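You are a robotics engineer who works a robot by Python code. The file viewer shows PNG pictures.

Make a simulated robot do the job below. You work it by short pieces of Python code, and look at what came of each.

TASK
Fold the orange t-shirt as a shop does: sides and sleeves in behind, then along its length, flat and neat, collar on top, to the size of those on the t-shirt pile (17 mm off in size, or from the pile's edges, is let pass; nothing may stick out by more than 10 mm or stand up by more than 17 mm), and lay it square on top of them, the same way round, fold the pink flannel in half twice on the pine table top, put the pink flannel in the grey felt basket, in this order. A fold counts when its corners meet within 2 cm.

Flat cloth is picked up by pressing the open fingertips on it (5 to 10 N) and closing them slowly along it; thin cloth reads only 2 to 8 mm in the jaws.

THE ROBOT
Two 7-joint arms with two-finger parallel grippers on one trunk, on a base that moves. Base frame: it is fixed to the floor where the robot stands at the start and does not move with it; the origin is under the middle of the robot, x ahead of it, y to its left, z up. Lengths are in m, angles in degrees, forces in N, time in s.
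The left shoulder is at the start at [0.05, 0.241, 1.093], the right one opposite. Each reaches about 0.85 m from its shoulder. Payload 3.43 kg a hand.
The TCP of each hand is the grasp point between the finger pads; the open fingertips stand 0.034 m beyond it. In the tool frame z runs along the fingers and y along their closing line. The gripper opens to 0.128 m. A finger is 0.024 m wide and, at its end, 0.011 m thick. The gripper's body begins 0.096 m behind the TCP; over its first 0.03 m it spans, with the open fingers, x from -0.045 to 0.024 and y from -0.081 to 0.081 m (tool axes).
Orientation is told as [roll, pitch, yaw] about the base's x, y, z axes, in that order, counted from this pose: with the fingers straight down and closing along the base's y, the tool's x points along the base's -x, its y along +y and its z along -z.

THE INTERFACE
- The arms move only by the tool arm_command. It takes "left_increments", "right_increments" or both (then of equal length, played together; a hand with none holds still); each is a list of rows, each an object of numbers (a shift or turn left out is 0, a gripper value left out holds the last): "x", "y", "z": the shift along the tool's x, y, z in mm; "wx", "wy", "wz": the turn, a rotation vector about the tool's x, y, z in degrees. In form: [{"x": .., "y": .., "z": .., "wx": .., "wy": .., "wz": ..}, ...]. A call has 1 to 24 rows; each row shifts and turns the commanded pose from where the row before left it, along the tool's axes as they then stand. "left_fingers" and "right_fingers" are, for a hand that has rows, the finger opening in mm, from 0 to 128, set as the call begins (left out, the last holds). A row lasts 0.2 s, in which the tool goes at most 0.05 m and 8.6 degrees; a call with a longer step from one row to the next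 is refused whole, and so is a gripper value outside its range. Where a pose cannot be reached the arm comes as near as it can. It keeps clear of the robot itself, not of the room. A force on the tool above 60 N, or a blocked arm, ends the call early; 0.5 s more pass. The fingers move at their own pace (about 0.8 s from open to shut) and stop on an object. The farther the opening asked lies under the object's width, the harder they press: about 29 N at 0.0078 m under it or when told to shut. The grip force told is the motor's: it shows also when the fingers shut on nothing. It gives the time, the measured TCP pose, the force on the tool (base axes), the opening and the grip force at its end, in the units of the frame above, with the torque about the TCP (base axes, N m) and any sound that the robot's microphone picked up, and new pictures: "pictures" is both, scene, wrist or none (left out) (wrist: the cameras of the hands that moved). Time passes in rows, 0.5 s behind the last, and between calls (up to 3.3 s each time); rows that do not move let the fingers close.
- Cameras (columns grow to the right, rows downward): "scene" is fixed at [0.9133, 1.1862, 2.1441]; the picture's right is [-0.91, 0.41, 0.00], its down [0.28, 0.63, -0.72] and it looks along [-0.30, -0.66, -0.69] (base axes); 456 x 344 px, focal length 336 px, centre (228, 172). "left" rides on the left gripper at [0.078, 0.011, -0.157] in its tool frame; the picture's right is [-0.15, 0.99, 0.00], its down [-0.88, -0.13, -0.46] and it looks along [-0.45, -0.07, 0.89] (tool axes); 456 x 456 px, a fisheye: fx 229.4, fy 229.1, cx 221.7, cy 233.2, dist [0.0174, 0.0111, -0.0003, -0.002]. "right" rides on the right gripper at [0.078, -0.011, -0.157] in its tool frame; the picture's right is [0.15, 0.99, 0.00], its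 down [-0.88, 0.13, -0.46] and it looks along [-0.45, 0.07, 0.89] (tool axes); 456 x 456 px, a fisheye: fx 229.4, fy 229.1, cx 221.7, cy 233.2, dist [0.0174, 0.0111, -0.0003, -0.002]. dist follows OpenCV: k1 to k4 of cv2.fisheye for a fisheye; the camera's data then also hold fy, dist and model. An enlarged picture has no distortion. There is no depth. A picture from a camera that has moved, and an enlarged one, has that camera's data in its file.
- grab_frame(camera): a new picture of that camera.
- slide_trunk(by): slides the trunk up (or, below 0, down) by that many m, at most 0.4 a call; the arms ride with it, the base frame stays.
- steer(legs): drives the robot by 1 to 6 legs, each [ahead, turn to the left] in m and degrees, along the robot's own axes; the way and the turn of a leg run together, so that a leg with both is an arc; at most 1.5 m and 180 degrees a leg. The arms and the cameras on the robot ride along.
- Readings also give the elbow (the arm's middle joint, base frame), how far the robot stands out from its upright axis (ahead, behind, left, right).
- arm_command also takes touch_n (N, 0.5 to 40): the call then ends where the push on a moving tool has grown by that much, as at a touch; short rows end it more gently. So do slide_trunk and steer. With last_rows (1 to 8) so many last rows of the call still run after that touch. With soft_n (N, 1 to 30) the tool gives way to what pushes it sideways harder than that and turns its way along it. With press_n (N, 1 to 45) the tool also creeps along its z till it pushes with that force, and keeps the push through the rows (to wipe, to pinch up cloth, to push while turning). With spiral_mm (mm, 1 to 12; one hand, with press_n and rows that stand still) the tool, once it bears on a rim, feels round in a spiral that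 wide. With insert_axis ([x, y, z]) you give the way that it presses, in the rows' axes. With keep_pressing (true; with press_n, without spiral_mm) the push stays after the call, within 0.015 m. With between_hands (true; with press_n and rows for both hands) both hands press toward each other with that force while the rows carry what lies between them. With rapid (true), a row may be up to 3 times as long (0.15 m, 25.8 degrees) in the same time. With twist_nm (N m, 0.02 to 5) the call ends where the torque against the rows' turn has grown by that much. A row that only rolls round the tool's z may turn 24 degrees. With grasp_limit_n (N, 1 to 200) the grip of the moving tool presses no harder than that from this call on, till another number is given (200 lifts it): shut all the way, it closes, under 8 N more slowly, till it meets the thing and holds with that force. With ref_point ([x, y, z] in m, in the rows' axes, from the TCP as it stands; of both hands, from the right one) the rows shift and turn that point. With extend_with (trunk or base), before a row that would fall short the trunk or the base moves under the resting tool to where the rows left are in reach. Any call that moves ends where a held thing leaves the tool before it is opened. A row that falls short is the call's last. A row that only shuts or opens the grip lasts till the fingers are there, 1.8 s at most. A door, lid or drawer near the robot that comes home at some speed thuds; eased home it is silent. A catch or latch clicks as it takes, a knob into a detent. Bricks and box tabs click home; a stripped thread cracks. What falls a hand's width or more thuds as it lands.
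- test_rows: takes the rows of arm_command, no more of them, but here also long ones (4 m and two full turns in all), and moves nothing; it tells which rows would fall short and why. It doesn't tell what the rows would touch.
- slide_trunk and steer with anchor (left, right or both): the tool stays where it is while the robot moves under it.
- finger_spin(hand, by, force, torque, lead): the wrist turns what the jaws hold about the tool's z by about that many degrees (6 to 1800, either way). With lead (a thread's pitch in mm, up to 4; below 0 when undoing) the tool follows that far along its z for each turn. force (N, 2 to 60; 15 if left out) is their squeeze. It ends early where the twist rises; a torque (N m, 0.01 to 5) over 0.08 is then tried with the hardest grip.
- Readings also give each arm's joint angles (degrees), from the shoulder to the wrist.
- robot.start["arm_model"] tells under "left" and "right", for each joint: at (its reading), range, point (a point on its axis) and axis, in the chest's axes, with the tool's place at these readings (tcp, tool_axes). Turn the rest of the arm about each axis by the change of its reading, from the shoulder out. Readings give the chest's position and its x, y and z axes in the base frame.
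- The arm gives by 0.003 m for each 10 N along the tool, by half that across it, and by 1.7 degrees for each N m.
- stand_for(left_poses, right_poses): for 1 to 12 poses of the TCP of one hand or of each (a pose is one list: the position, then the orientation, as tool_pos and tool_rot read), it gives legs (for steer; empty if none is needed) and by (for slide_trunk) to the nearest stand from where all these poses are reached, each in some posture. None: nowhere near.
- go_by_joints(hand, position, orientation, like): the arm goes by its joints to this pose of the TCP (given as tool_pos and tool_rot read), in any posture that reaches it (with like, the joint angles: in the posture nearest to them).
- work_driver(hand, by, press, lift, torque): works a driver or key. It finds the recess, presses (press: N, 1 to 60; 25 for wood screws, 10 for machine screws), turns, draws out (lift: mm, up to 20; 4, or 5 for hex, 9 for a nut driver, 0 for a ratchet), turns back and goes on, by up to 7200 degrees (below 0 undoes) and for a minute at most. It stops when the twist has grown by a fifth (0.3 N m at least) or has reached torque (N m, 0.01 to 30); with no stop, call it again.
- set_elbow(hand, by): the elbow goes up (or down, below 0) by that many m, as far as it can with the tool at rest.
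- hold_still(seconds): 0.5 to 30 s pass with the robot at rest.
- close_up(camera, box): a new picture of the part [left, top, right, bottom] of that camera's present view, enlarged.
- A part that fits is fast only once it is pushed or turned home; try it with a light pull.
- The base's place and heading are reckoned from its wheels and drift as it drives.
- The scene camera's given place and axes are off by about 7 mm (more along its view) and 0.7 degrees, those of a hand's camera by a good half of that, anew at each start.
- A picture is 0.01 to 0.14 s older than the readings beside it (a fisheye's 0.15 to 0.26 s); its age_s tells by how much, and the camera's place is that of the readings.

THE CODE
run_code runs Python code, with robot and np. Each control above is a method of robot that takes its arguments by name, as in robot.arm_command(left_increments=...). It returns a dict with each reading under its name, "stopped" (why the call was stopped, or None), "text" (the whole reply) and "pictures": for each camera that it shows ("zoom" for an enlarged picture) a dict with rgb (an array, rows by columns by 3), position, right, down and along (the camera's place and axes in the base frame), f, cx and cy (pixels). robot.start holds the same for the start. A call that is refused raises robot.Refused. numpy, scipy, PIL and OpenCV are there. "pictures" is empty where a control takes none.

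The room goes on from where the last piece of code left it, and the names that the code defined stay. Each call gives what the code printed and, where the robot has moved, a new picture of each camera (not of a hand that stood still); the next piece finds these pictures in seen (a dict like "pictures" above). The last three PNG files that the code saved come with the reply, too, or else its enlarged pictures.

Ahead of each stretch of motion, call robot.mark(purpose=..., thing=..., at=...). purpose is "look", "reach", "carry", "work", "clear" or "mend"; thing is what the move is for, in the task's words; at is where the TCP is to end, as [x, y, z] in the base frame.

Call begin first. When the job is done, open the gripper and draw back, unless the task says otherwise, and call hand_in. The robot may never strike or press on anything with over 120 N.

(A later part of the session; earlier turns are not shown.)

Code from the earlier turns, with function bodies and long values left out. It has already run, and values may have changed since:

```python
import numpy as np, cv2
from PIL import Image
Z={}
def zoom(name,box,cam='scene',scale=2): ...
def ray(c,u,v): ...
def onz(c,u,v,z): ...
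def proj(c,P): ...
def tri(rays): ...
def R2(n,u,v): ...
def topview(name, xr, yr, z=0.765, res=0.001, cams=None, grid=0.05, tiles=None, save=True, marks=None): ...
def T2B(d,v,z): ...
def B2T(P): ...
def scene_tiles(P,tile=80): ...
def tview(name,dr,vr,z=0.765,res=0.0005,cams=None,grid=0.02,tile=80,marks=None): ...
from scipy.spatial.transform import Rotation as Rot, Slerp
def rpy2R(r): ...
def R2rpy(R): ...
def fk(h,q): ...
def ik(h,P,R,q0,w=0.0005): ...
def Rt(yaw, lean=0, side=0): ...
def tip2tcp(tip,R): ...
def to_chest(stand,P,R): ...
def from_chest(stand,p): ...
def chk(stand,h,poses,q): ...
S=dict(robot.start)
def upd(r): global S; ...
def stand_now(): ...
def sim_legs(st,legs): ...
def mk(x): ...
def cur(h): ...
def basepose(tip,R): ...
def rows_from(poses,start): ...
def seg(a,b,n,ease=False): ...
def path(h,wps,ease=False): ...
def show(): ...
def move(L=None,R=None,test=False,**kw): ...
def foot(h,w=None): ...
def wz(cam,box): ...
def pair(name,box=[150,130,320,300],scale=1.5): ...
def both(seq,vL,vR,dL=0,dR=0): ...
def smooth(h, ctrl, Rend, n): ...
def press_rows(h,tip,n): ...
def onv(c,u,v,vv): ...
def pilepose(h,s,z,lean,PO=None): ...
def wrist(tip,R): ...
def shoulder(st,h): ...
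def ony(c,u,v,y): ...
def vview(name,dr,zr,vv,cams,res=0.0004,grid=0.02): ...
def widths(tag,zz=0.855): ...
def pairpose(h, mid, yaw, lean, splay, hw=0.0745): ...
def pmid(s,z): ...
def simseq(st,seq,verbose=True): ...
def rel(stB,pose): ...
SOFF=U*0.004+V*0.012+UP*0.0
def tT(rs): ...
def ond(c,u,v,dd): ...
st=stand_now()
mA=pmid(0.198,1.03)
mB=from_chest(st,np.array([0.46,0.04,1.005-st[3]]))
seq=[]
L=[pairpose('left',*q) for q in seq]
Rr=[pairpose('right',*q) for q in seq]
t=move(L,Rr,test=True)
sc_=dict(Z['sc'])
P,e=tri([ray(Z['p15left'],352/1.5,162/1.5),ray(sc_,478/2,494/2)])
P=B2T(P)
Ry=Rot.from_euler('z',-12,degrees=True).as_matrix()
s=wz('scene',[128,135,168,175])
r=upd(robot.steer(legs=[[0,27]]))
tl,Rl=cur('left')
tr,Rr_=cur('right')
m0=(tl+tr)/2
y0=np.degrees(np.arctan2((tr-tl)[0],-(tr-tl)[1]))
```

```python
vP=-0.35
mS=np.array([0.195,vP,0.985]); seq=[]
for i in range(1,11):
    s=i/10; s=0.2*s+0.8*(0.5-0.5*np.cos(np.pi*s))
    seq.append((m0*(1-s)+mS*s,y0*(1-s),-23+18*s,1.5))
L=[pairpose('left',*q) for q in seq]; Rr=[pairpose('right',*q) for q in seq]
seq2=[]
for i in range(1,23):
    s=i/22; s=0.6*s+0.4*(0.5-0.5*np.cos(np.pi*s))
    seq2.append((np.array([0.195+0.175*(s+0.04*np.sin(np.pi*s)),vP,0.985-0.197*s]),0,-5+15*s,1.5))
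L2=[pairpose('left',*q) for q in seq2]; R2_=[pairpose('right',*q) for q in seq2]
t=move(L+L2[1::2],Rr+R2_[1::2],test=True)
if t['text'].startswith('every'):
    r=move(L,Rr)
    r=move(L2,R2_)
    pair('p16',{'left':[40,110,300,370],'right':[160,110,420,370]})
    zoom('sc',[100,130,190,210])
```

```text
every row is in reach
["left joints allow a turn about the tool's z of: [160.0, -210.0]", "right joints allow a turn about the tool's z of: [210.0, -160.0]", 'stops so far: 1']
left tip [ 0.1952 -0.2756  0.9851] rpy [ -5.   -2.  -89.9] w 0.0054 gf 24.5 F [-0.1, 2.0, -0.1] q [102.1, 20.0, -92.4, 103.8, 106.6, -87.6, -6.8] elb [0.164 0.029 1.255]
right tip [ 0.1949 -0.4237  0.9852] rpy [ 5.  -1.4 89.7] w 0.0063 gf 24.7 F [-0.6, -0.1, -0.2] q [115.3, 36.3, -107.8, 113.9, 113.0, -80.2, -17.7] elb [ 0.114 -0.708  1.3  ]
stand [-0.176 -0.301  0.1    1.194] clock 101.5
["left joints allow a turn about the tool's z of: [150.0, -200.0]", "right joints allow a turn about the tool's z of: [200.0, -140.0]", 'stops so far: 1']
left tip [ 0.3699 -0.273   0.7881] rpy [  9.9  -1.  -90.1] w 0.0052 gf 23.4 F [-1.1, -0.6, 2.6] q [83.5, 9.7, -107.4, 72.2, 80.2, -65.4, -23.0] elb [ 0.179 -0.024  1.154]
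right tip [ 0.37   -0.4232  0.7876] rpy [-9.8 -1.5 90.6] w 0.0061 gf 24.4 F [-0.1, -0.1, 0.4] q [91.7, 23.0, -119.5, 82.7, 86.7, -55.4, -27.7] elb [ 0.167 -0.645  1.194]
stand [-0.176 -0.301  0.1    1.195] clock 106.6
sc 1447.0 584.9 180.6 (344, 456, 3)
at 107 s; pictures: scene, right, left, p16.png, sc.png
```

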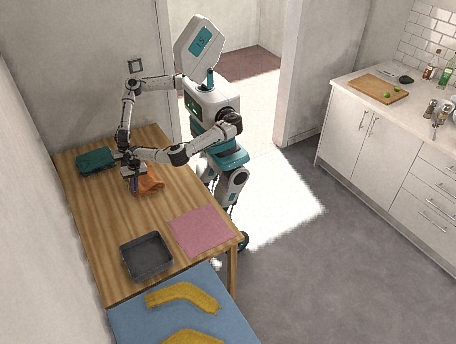

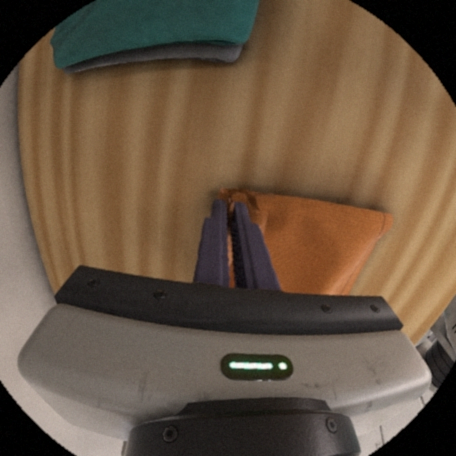

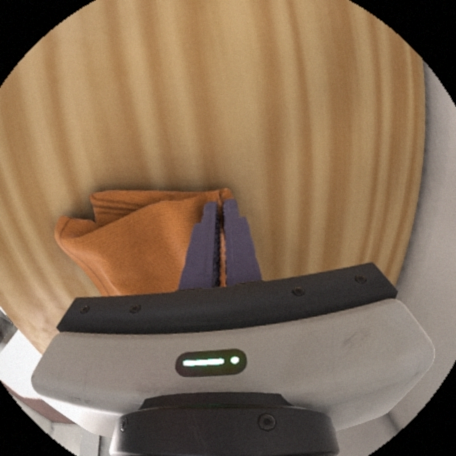

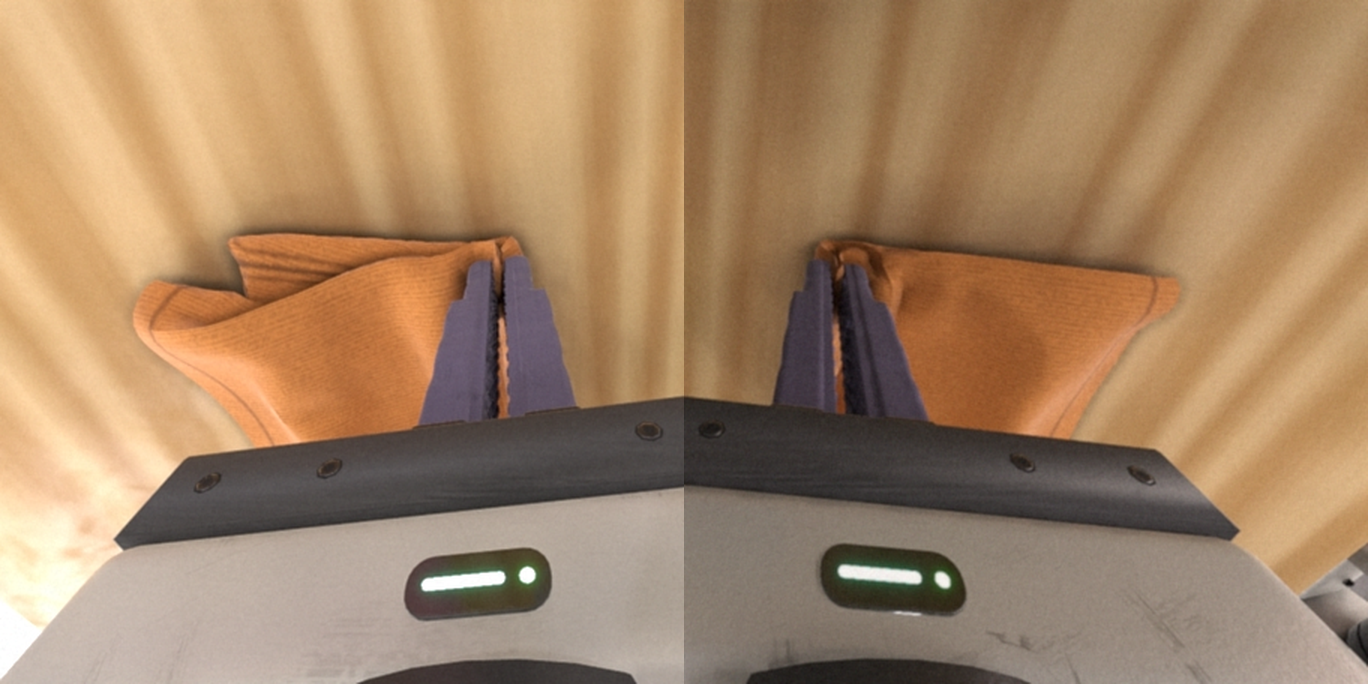

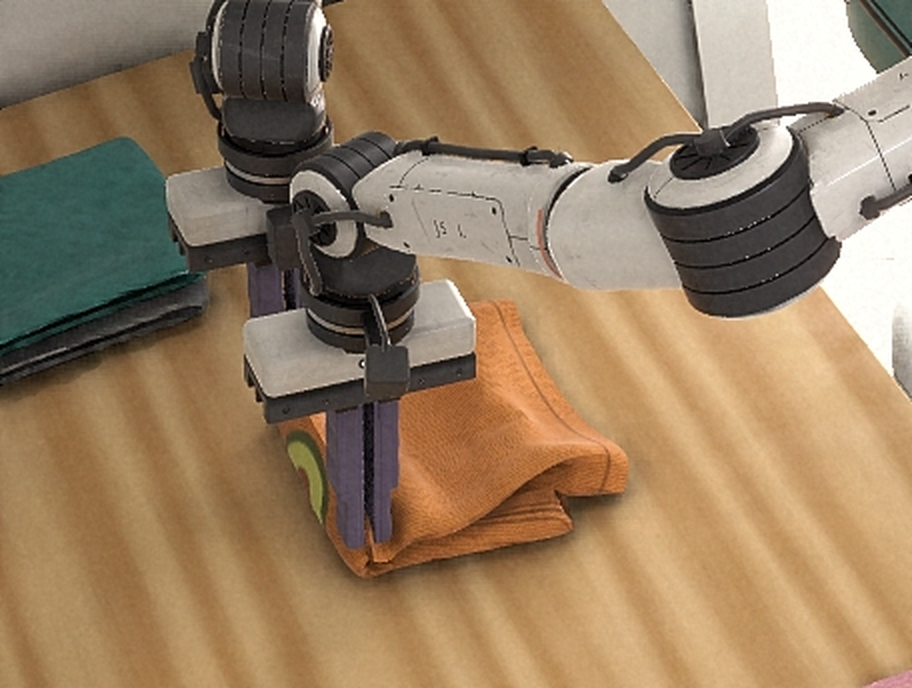

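```python
seq=[((0.370,vP,0.789),10),((0.372,vP,0.791),10),((0.374,vP,0.794),9),((0.377,vP,0.799),8),((0.378,vP,0.81),6),((0.375,vP,0.828),3),((0.368,vP,0.848),1),((0.358,vP,0.862),0)]
L=[pairpose('left',m,0,l,1.5) for m,l in seq]; Rr=[pairpose('right',m,0,l,1.5) for m,l in seq]
robot.mark(purpose='clear',thing='orange t-shirt',at=basepose(*L[-1])[0])
r=move(L,Rr,left_fingers=40,right_fingers=40)
cL3=wz('left',[50,120,300,330]); cR3=wz('right',[180,120,420,330])
tview('wL',(0.12,0.44),(-0.50,-0.18),z=0.768,res=0.0004,cams=[cL3],grid=0.02);
zoom('sc',[110,145,185,205])
```

```text
["left joints allow a turn about the tool's z of: [140.0, -200.0]", "right joints allow a turn about the tool's z of: [220.0, -130.0]", 'stops so far: 1']
left tip [ 0.3581 -0.2759  0.862 ] rpy [  0.2  -1.5 -90.1] w 0.0403 gf 0.2 F [-0.6, 0.9, 0.5] q [88.2, 8.9, -99.3, 66.8, 92.8, -79.1, -32.5] elb [ 0.183 -0.03   1.181]
right tip [ 0.3578 -0.4238  0.8624] rpy [-0.4 -1.4 89.8] w 0.0401 gf 0.1 F [-0.6, 0.9, -0.3] q [97.6, 22.9, -113.7, 78.4, 102.1, -70.1, -37.8] elb [ 0.166 -0.644  1.224]
stand [-0.176 -0.301  0.1    1.194] clock 109.1
sc 1929.4 689.5 154.8 (344, 456, 3)
at 109 s; pictures: scene, right, left, wL.png, sc.png
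```

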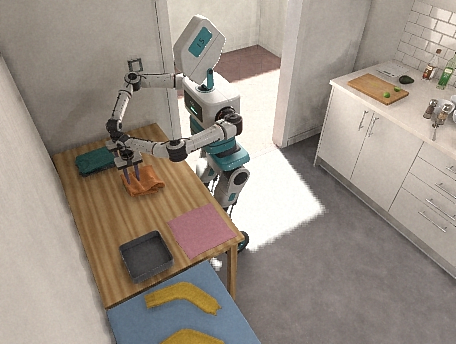

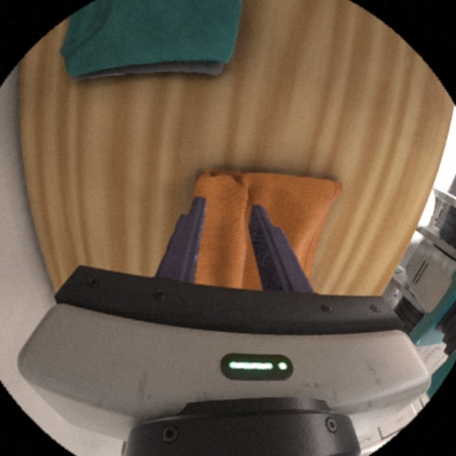

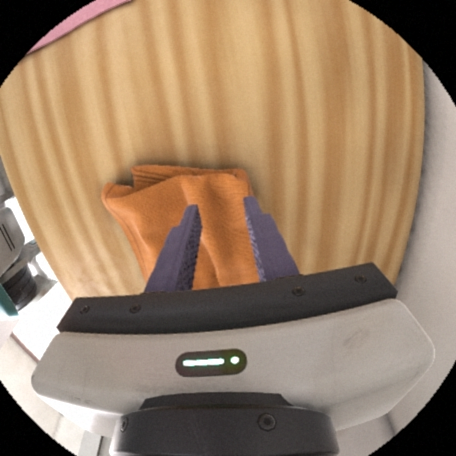

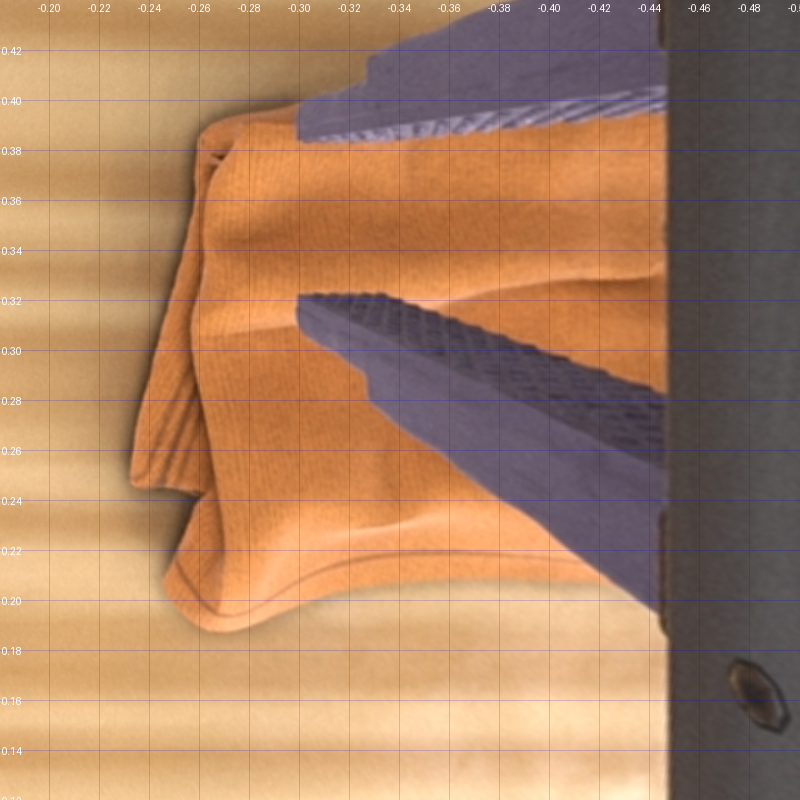

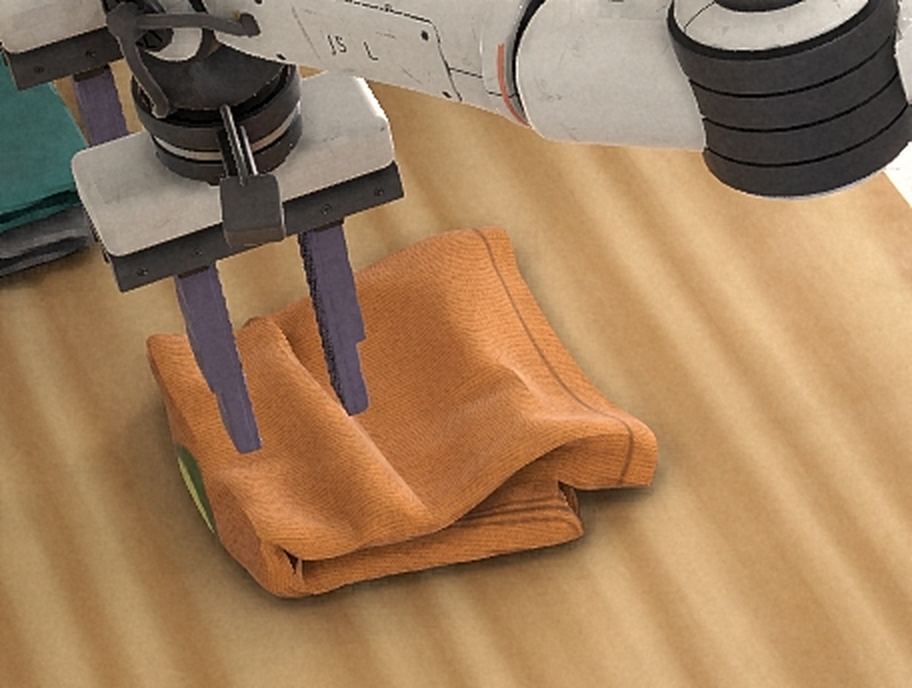

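```python
L=smooth('left',[(0.33,-0.12,0.88),(0.27,-0.04,0.88)],Rt(0),18)
Rr=smooth('right',[(0.25,-0.42,0.87),(0.216,-0.262,0.87),(0.216,-0.262,0.815)],Rt(0),18)
t=move(L,Rr,test=True)
if t['text'].startswith('every'):
    robot.mark(purpose='mend',thing='orange t-shirt',at=basepose(np.array([0.216,-0.262,0.764]),Rt(0))[0])
    r=move(L,Rr,left_fingers=44,right_fingers=46)
    c=wz('right',[110,140,330,300]); Image.fromarray(cv2.resize(c['rgb'],(912,912),interpolation=cv2.INTER_CUBIC)).save('hem.png')
    tview('wR',(0.16,0.34),(-0.42,-0.18),z=0.763,res=0.0003,cams=[c],grid=0.01,marks=foot('right'));
```

```text
every row is in reach
["left joints allow a turn about the tool's z of: [220.0, -120.0]", "right joints allow a turn about the tool's z of: [90.0, -260.0]", 'stops so far: 1']
left tip [ 0.2688 -0.0408  0.88  ] rpy [ 0.2  0.1 -0.1] w 0.0443 gf 0.0 F [0.5, -0.3, 1.2] q [96.2, 53.2, -105.7, 106.1, 90.6, -78.9, 52.2] elb [0.074 0.179 1.209]
right tip [ 0.2154 -0.263   0.8151] rpy [-0.1  0.2  0.2] w 0.0463 gf 0.1 F [-1.1, 0.7, -0.7] q [98.1, 0.6, -118.8, 91.7, 98.6, -61.4, 86.6] elb [ 0.183 -0.526  1.226]
stand [-0.176 -0.301  0.1    1.192] clock 113.1
at 113 s; pictures: scene, right, left, hem.png, wR.png
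```

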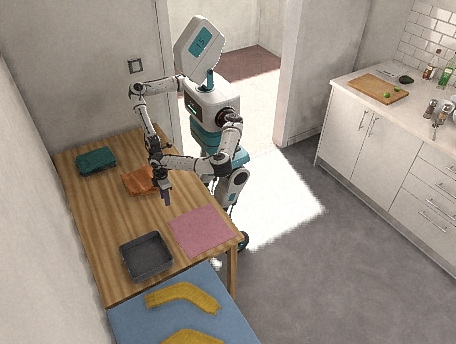

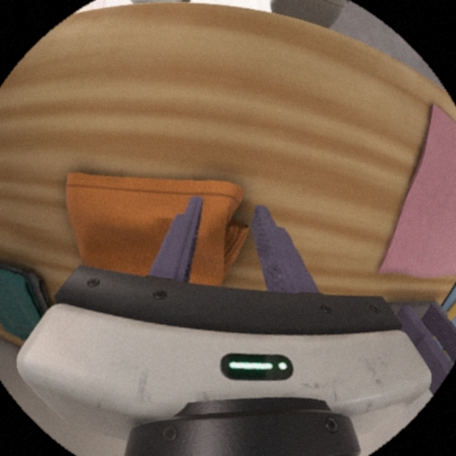

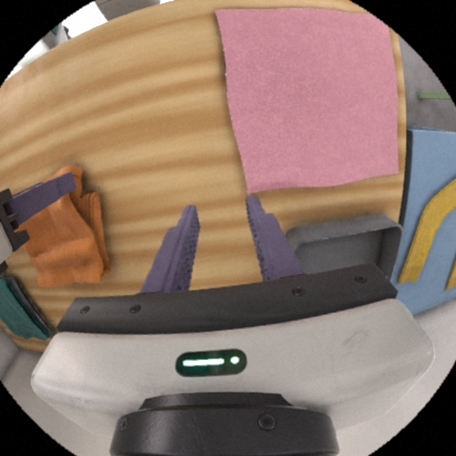

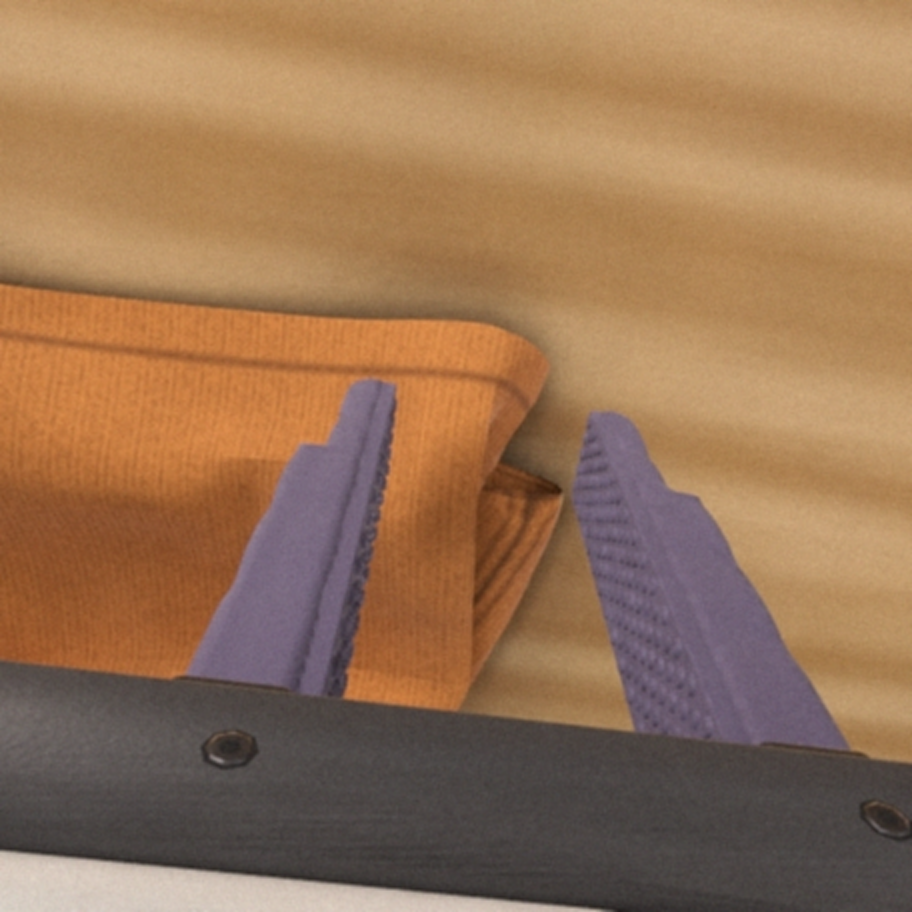

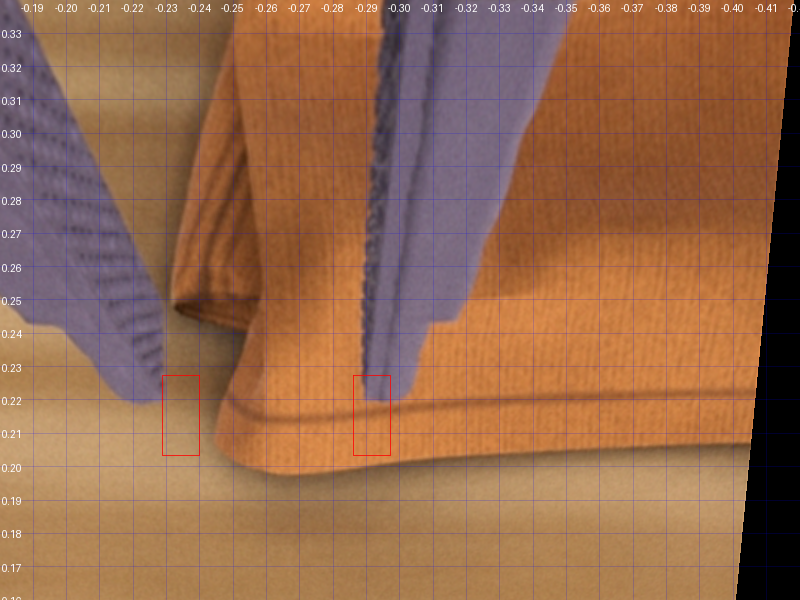

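```python
Rr=path('right',[((0.210,-0.261,0.771),Rt(0),5)])
r=move(None,Rr)
r=upd(robot.arm_command(right_increments=press_rows('right',(0.210,-0.261,0.766),9),press_n=7)); print(r['stopped']); show()
if S['right_contact_force'][2]>4.5:
    r=upd(robot.arm_command(right_increments=[dict(x=0)]*8,press_n=7,right_fingers=0,grasp_limit_n=7.5)); print(r['stopped']); show()
a=wz('right',[165,150,295,280]); b=wz('left',[20,140,140,290])
Image.fromarray(np.hstack([cv2.resize(a['rgb'],(700,700),interpolation=cv2.INTER_CUBIC),cv2.resize(b['rgb'],(700,700),interpolation=cv2.INTER_CUBIC)])).save('hem.png')
```

```text
["right joints allow a turn about the tool's z of: [80.0, -260.0]", 'stops so far: 1']
left tip [ 0.2688 -0.0411  0.8802] rpy [0.2 0.1 0. ] w 0.0443 gf 0.1 F [1.1, 0.0, 0.5] q [96.1, 53.1, -105.8, 106.0, 90.5, -78.8, 52.2] elb [0.074 0.178 1.21 ]
right tip [ 0.2097 -0.26    0.7718] rpy [ 0.3  0.  -0.3] w 0.0463 gf 0.1 F [0.3, -0.1, 0.2] q [93.6, -1.6, -122.7, 89.3, 94.7, -57.1, 88.9] elb [ 0.183 -0.514  1.202]
stand [-0.176 -0.301  0.1    1.193] clock 114.5
None
left tip [ 0.2686 -0.041   0.8802] rpy [0.2 0.1 0. ] w 0.0443 gf 0.0 F [1.1, 0.1, 0.6] q [96.1, 53.1, -105.8, 106.0, 90.5, -78.8, 52.2] elb [0.074 0.178 1.209]
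right tip [ 0.2102 -0.2608  0.7638] rpy [ 0.  -0.1 -0.3] w 0.0463 gf 0.2 F [-1.0, -0.6, 7.2] q [92.5, -2.0, -123.1, 88.3, 94.0, -56.9, 88.9] elb [ 0.184 -0.512  1.196]
stand [-0.176 -0.301  0.1    1.193] clock 116.5
None
left tip [ 0.2685 -0.0411  0.8803] rpy [0.2 0.1 0. ] w 0.0443 gf 0.0 F [1.2, 0.1, 0.5] q [96.1, 53.1, -105.8, 106.0, 90.5, -78.8, 52.2] elb [0.074 0.178 1.21 ]
right tip [ 0.2107 -0.2612  0.764 ] rpy [ 0.  -0.3 -0.4] w 0.0068 gf 4.8 F [-1.0, -0.7, 8.1] q [92.4, -1.9, -123.0, 88.5, 93.5, -57.1, 89.2] elb [ 0.183 -0.513  1.196]
stand [-0.176 -0.301  0.1    1.193] clock 121.5
at 122 s; pictures: scene, right, hem.png
```

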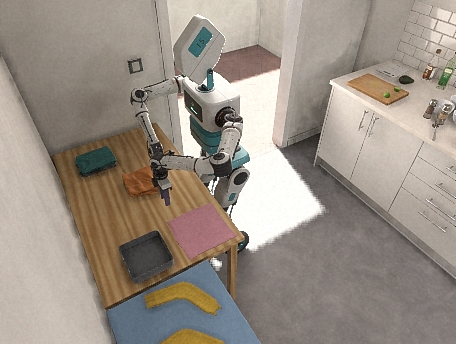

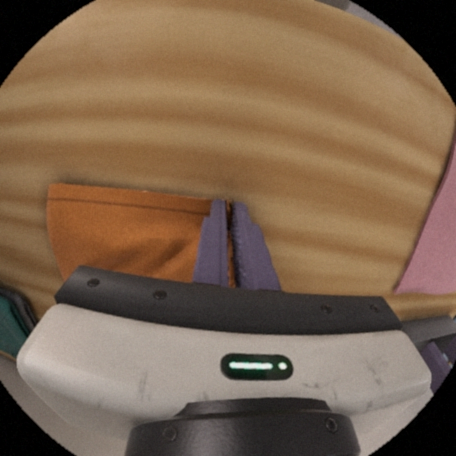

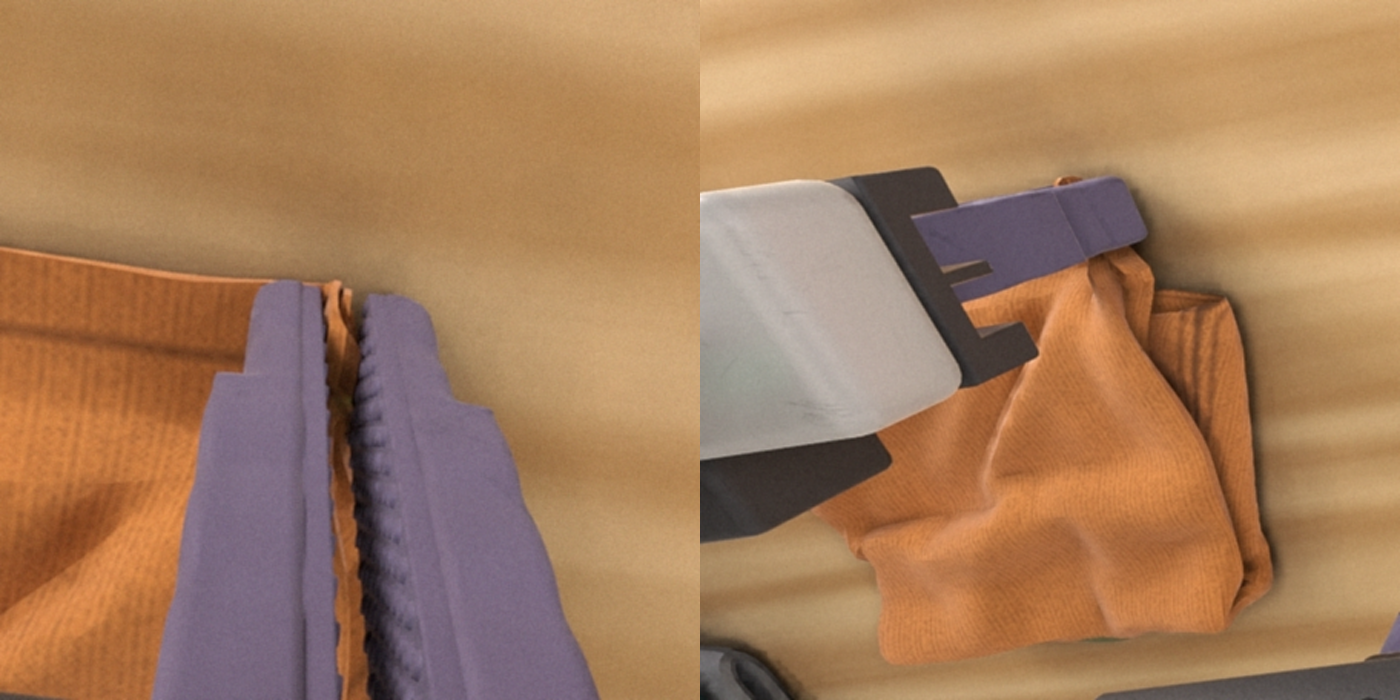

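```python
Uc=np.array([0.39,-0.262,0.764]); Rr=[]
n=16
for i in range(1,n+1):
    s=i/n; s=0.4*s+0.6*(0.5-0.5*np.cos(np.pi*s))
    az=np.radians(180+85*s**1.4); el=np.radians(42*np.sin(min(1,s*1.3)*np.pi/2)); rr=0.18+0.01*s
    Rr.append((Uc+rr*np.array([np.cos(az)*np.cos(el),np.sin(az)*np.cos(el),np.sin(el)]),Rt(80*s**1.3)))
L=smooth('left',[(0.262,-0.12,0.88),(0.258,-0.16,0.87)],Rt(0),n)
t=move(L,Rr,test=True)
print(max(np.linalg.norm([r['wx'],r['wy'],r['wz']]) for r in rows_from(Rr,cur('right'))))
if t['text'].startswith('every'):
    robot.mark(purpose='mend',thing='orange t-shirt',at=basepose(*Rr[-1])[0])
    r=move(L,Rr,grasp_limit_n=25,right_fingers=0)
    c=wz('left',[40,110,260,310]); Image.fromarray(cv2.resize(c['rgb'],(912,912),interpolation=cv2.INTER_CUBIC)).save('hem.png')
    tview('wL',(0.16,0.44),(-0.46,-0.16),z=0.765,res=0.0004,cams=[c],grid=0.02);
    zoom('sc',[105,130,195,210])
```

```text
every row is in reach
7.337219826062983
["left joints allow a turn about the tool's z of: [240.0, -100.0]", "right joints allow a turn about the tool's z of: [210.0, -140.0]", 'stops so far: 1']
left tip [ 0.2586 -0.1598  0.8697] rpy [-0.1  0.  -0. ] w 0.0443 gf 0.0 F [0.4, 1.9, 2.0] q [93.9, 35.6, -104.9, 105.2, 89.8, -76.9, 69.2] elb [0.136 0.107 1.207]
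right tip [ 0.3782 -0.4024  0.8869] rpy [ 0.   0.1 80.1] w 0.0047 gf 28.8 F [-1.0, 0.3, 0.7] q [97.9, 16.7, -111.3, 69.4, 104.1, -75.3, -30.5] elb [ 0.175 -0.611  1.229]
stand [-0.176 -0.301  0.1    1.195] clock 125.2
sc 1447.0 563.4 180.6 (344, 456, 3)
at 126 s; pictures: scene, right, left, hem.png, wL.png, sc.png
```

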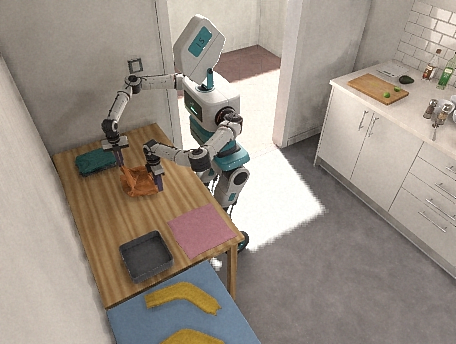

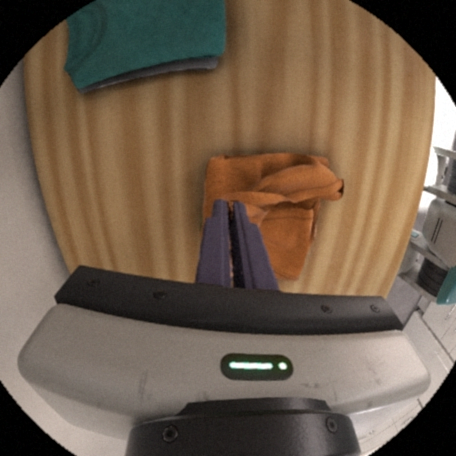

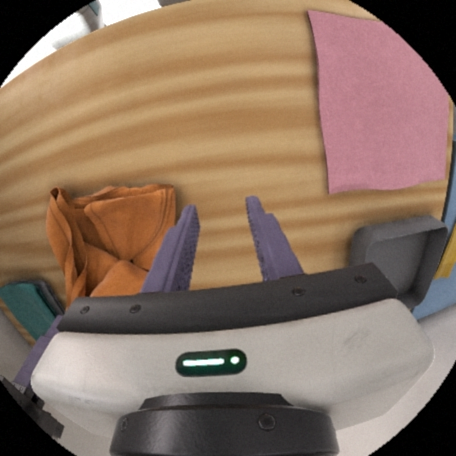

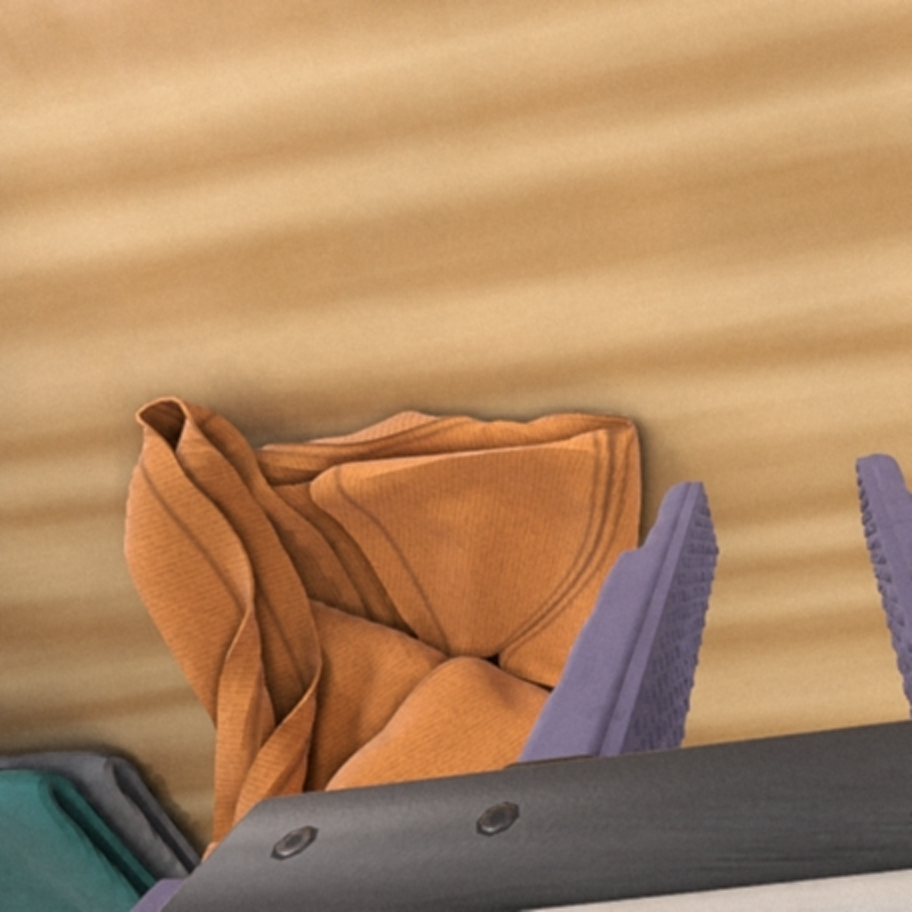

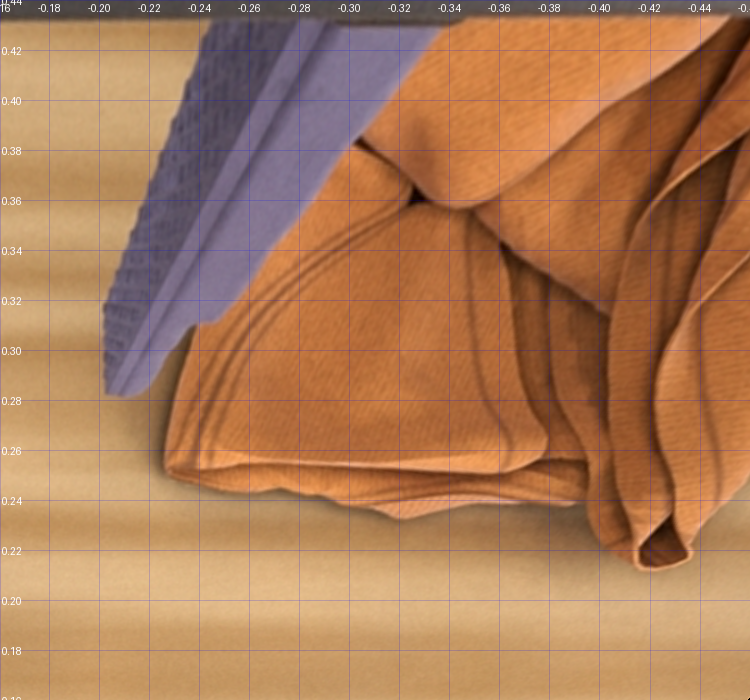

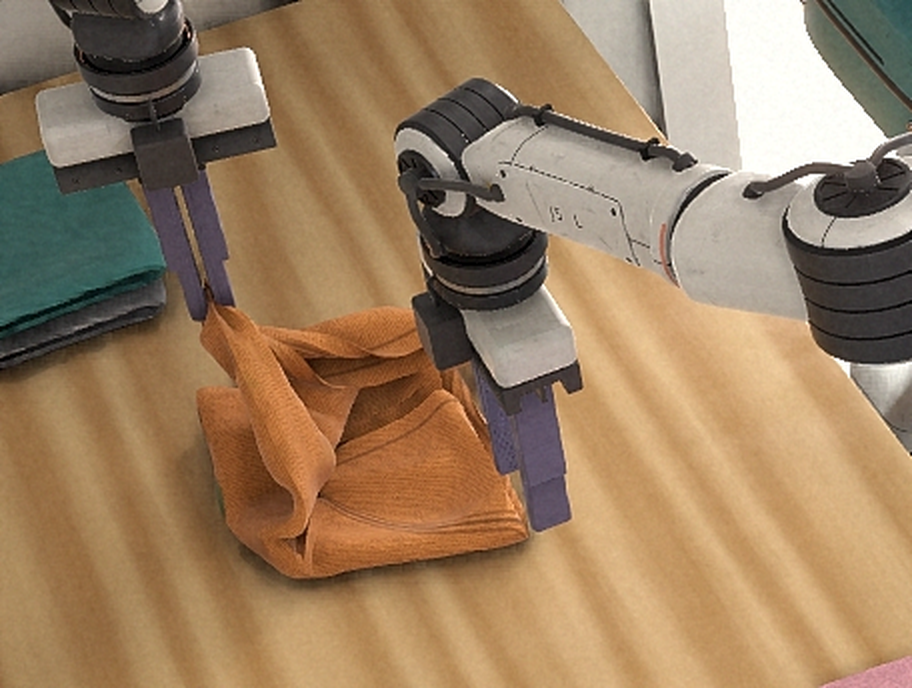

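```python
L=smooth('left',[(0.266,-0.243,0.86),(0.266,-0.243,0.771)],Rt(-10),9)
t=move(L,None,test=True)
if t['text'].startswith('every'):
    robot.mark(purpose='mend',thing='orange t-shirt',at=basepose(*L[-1])[0])
    r=move(L,None,left_fingers=40)
    a=wz('left',[165,150,295,280])
    r=upd(robot.arm_command(left_increments=press_rows('left',(0.266,-0.243,0.766),9),press_n=7)); print(r['stopped']); show()
    if S['left_contact_force'][2]>4.5:
        r=upd(robot.arm_command(left_increments=[dict(x=0)]*8,press_n=7,left_fingers=0,grasp_limit_n=7.5)); print(r['stopped']); show()
    b=wz('left',[165,150,295,280])
    Image.fromarray(np.hstack([cv2.resize(a['rgb'],(700,700),interpolation=cv2.INTER_CUBIC),cv2.resize(b['rgb'],(700,700),interpolation=cv2.INTER_CUBIC)])).save('hem.png')
```

```text
every row is in reach
["left joints allow a turn about the tool's z of: [230.0, -110.0]", 'stops so far: 1']
left tip [ 0.2658 -0.2427  0.7709] rpy [ 0.2  0.2 -9.8] w 0.0403 gf 0.0 F [1.5, 1.0, 2.1] q [82.6, 18.0, -108.4, 89.7, 82.7, -69.7, 64.3] elb [0.17  0.02  1.149]
right tip [ 0.3778 -0.4025  0.8868] rpy [ 0.3  0.  80.2] w 0.0047 gf 28.9 F [-0.6, 0.2, 0.3] q [97.9, 16.7, -111.1, 69.3, 104.3, -75.5, -30.9] elb [ 0.175 -0.612  1.228]
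stand [-0.176 -0.301  0.1    1.194] clock 128.1
None
left tip [ 0.2664 -0.2435  0.7643] rpy [ 0.   0.1 -9.7] w 0.0401 gf 0.0 F [0.1, 1.7, 6.6] q [81.8, 17.8, -108.5, 88.9, 82.1, -69.0, 64.0] elb [0.17  0.019 1.144]
right tip [ 0.3775 -0.4024  0.8869] rpy [ 0.3  0.  80.2] w 0.0047 gf 29.3 F [-0.6, 0.1, 0.3] q [97.8, 16.7, -111.1, 69.2, 104.3, -75.5, -30.9] elb [ 0.175 -0.612  1.228]
stand [-0.176 -0.301  0.1    1.194] clock 130.0
None
left tip [ 0.2669 -0.2448  0.7644] rpy [-0.3  0.  -9.9] w 0.0059 gf 9.3 F [0.2, -2.2, 5.7] q [81.5, 17.9, -108.2, 88.8, 82.0, -69.0, 63.7] elb [0.169 0.019 1.143]
right tip [ 0.3776 -0.4026  0.8869] rpy [ 0.3  0.  80.2] w 0.0047 gf 28.8 F [-0.7, 0.1, 0.2] q [97.9, 16.7, -111.1, 69.3, 104.3, -75.5, -30.9] elb [ 0.175 -0.612  1.228]
stand [-0.176 -0.301  0.1    1.194] clock 134.6
at 135 s; pictures: scene, left, hem.png
```

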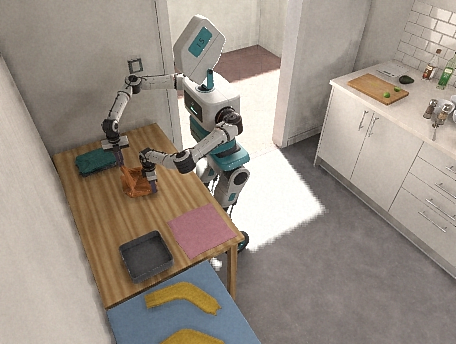

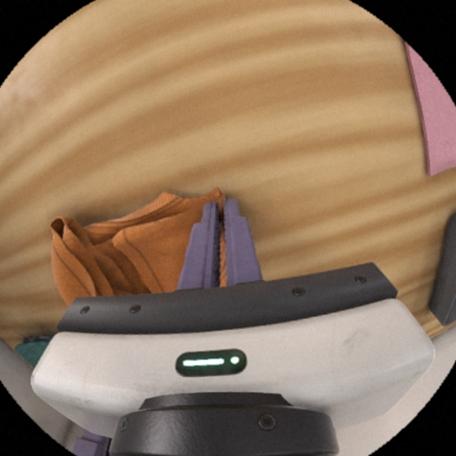

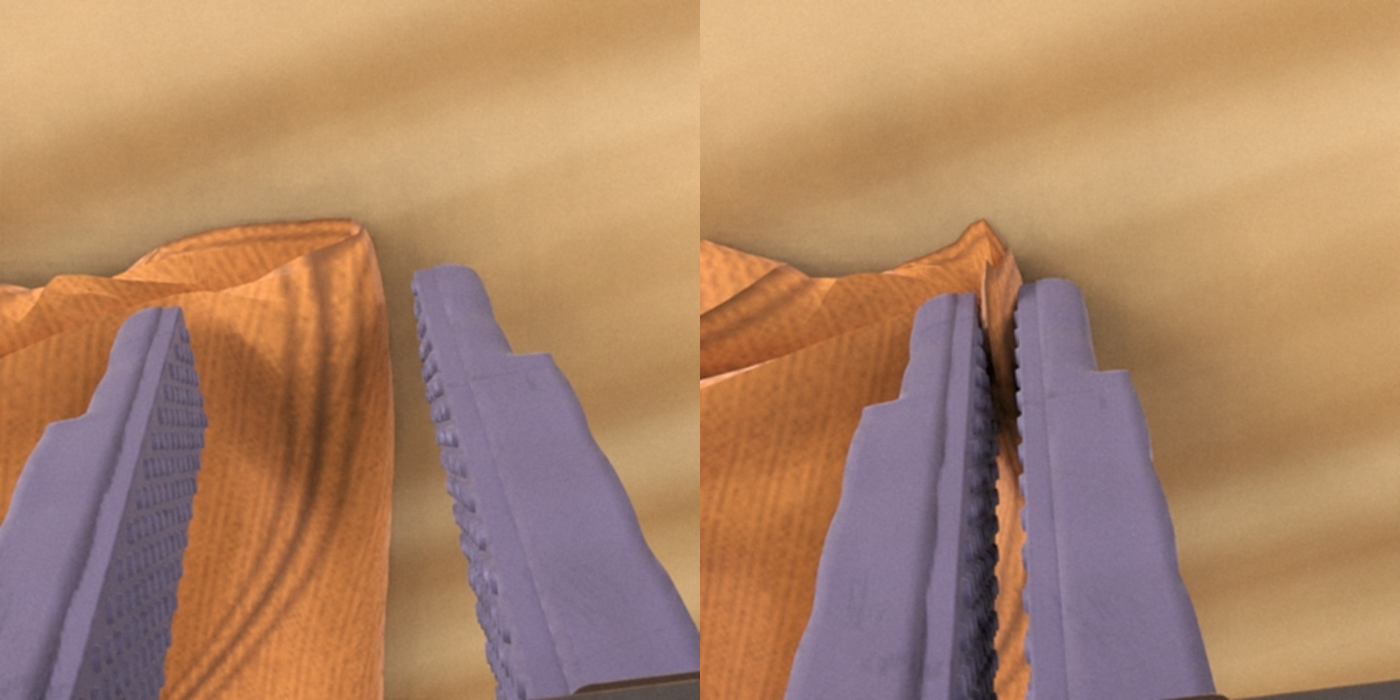

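```python
L=smooth('left',[(0.267,-0.235,0.88),(0.30,-0.12,0.96),(0.38,-0.085,1.02)],Rt(-90,10),22)
Rr=smooth('right',[(0.38,-0.42,0.92),(0.38,-0.44,0.97),(0.38,-0.45,1.02)],Rt(90,10),22)
print([round(float(np.linalg.norm(a[0]-b[0])),3) for a,b in zip(L,Rr)])
t=move(L,Rr,test=True)
if t['text'].startswith('every'):
    robot.mark(purpose='mend',thing='orange t-shirt',at=basepose(*L[-1])[0])
    r=move(L,Rr,grasp_limit_n=25,left_fingers=0,right_fingers=0)
    pair('p17',[110,100,350,340])
    zoom('sc',[85,110,205,225])
```

```text
[0.227, 0.226, 0.225, 0.225, 0.227, 0.23, 0.235, 0.242, 0.25, 0.26, 0.271, 0.283, 0.294, 0.306, 0.317, 0.327, 0.336, 0.344, 0.351, 0.357, 0.361, 0.365]
every row is in reach
["left joints allow a turn about the tool's z of: [130.0, -210.0]", "right joints allow a turn about the tool's z of: [220.0, -130.0]", 'stops so far: 1']
left tip [ 0.379  -0.0852  1.0182] rpy [ 10.1   0.1 -90.1] w 0.0047 gf 28.9 F [-0.6, -0.9, -0.8] q [106.9, 39.2, -98.7, 87.6, 95.4, -86.0, -42.4] elb [0.115 0.122 1.265]
right tip [ 0.3808 -0.45    1.0196] rpy [-9.9 -0.2 90. ] w 0.0047 gf 29.2 F [-0.2, 0.1, -0.4] q [112.3, 29.4, -106.7, 84.7, 102.0, -80.6, -37.1] elb [ 0.135 -0.676  1.296]
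stand [-0.176 -0.301  0.1    1.195] clock 139.4
sc 1006.6 476.3 185.5 (344, 456, 3)
at 141 s; pictures: scene, right, left, p17.png, sc.png
```

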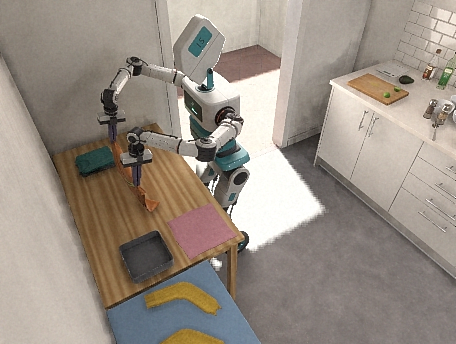

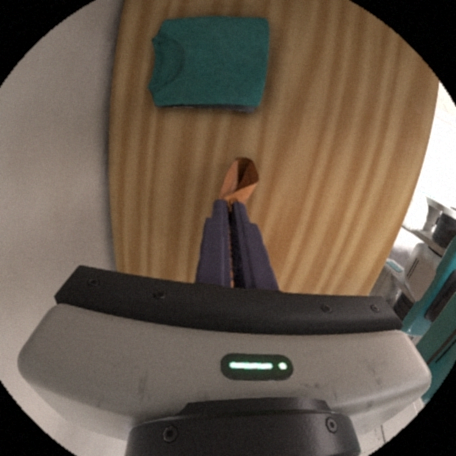

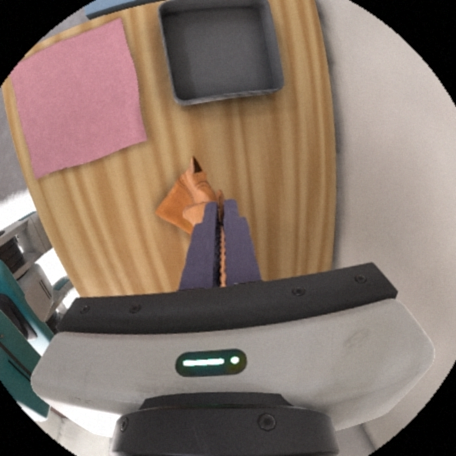

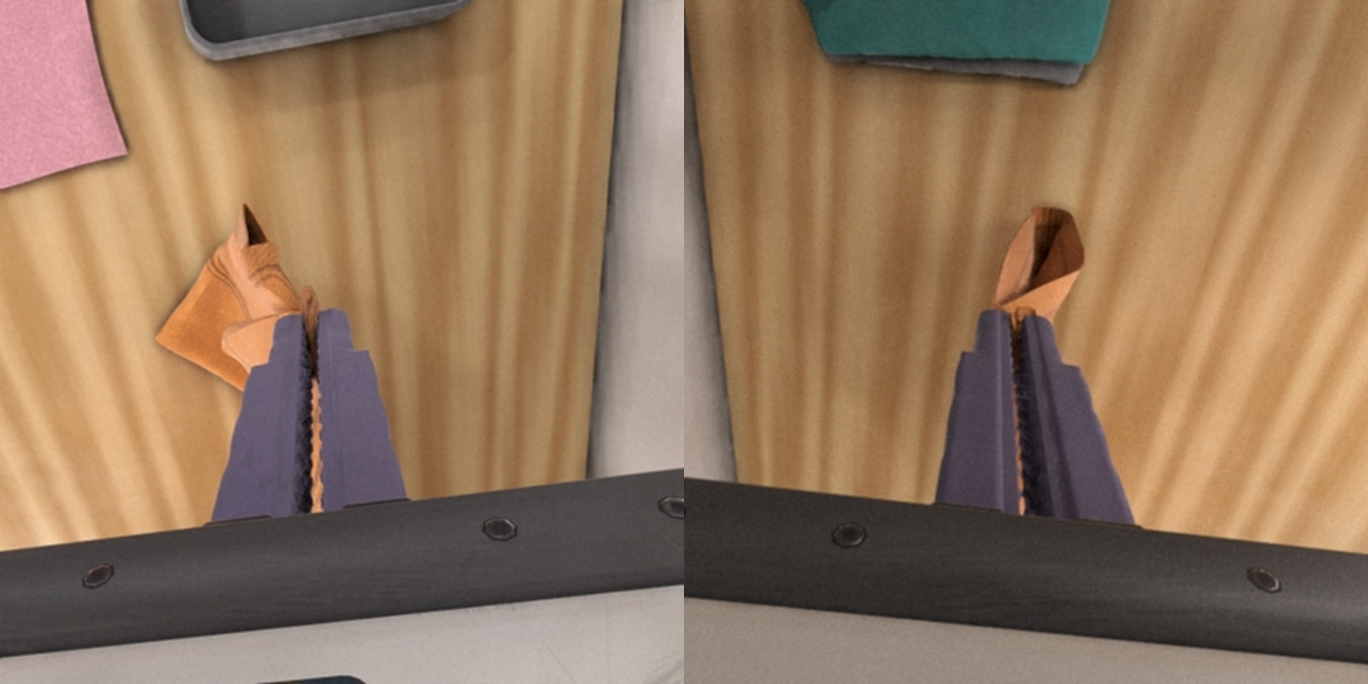

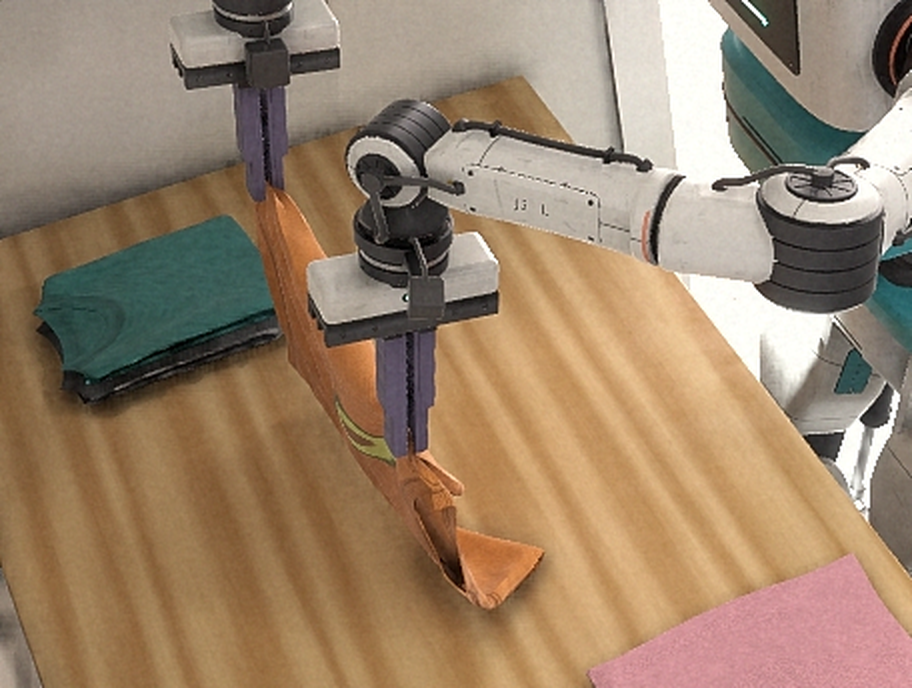

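```python
L=smooth('left',[(0.44,-0.078,1.12),(0.56,-0.076,1.165)],Rt(-90,50),16)
Rr=smooth('right',[(0.44,-0.455,1.12),(0.56,-0.456,1.165)],Rt(90,50),16)
t=move(L,Rr,test=True)
if t['text'].startswith('every'):
    r=move(L,Rr)
    pair('p18',{'left':[60,110,300,350],'right':[160,110,400,350]})
    zoom('sc',[55,100,175,225])
```

```text
every row is in reach
["left joints allow a turn about the tool's z of: [130.0, -220.0]", "right joints allow a turn about the tool's z of: [210.0, -140.0]", 'stops so far: 1']
left tip [ 0.5591 -0.0757  1.1648] rpy [ 49.8  -0.1 -90.1] w 0.0043 gf 28.9 F [1.4, -2.4, -1.8] q [111.0, 35.7, -96.9, 77.3, 70.6, -62.4, -42.3] elb [0.12  0.107 1.287]
right tip [ 0.559  -0.4552  1.166 ] rpy [-50.1   0.2  90.2] w 0.0045 gf 29.4 F [1.2, 0.8, -1.0] q [118.1, 25.9, -108.6, 75.6, 75.5, -58.7, -33.0] elb [ 0.131 -0.658  1.324]
stand [-0.176 -0.301  0.1    1.195] clock 144.4
sc 926.1 539.0 198.1 (344, 456, 3)
at 146 s; pictures: scene, right, left, p18.png, sc.png
```

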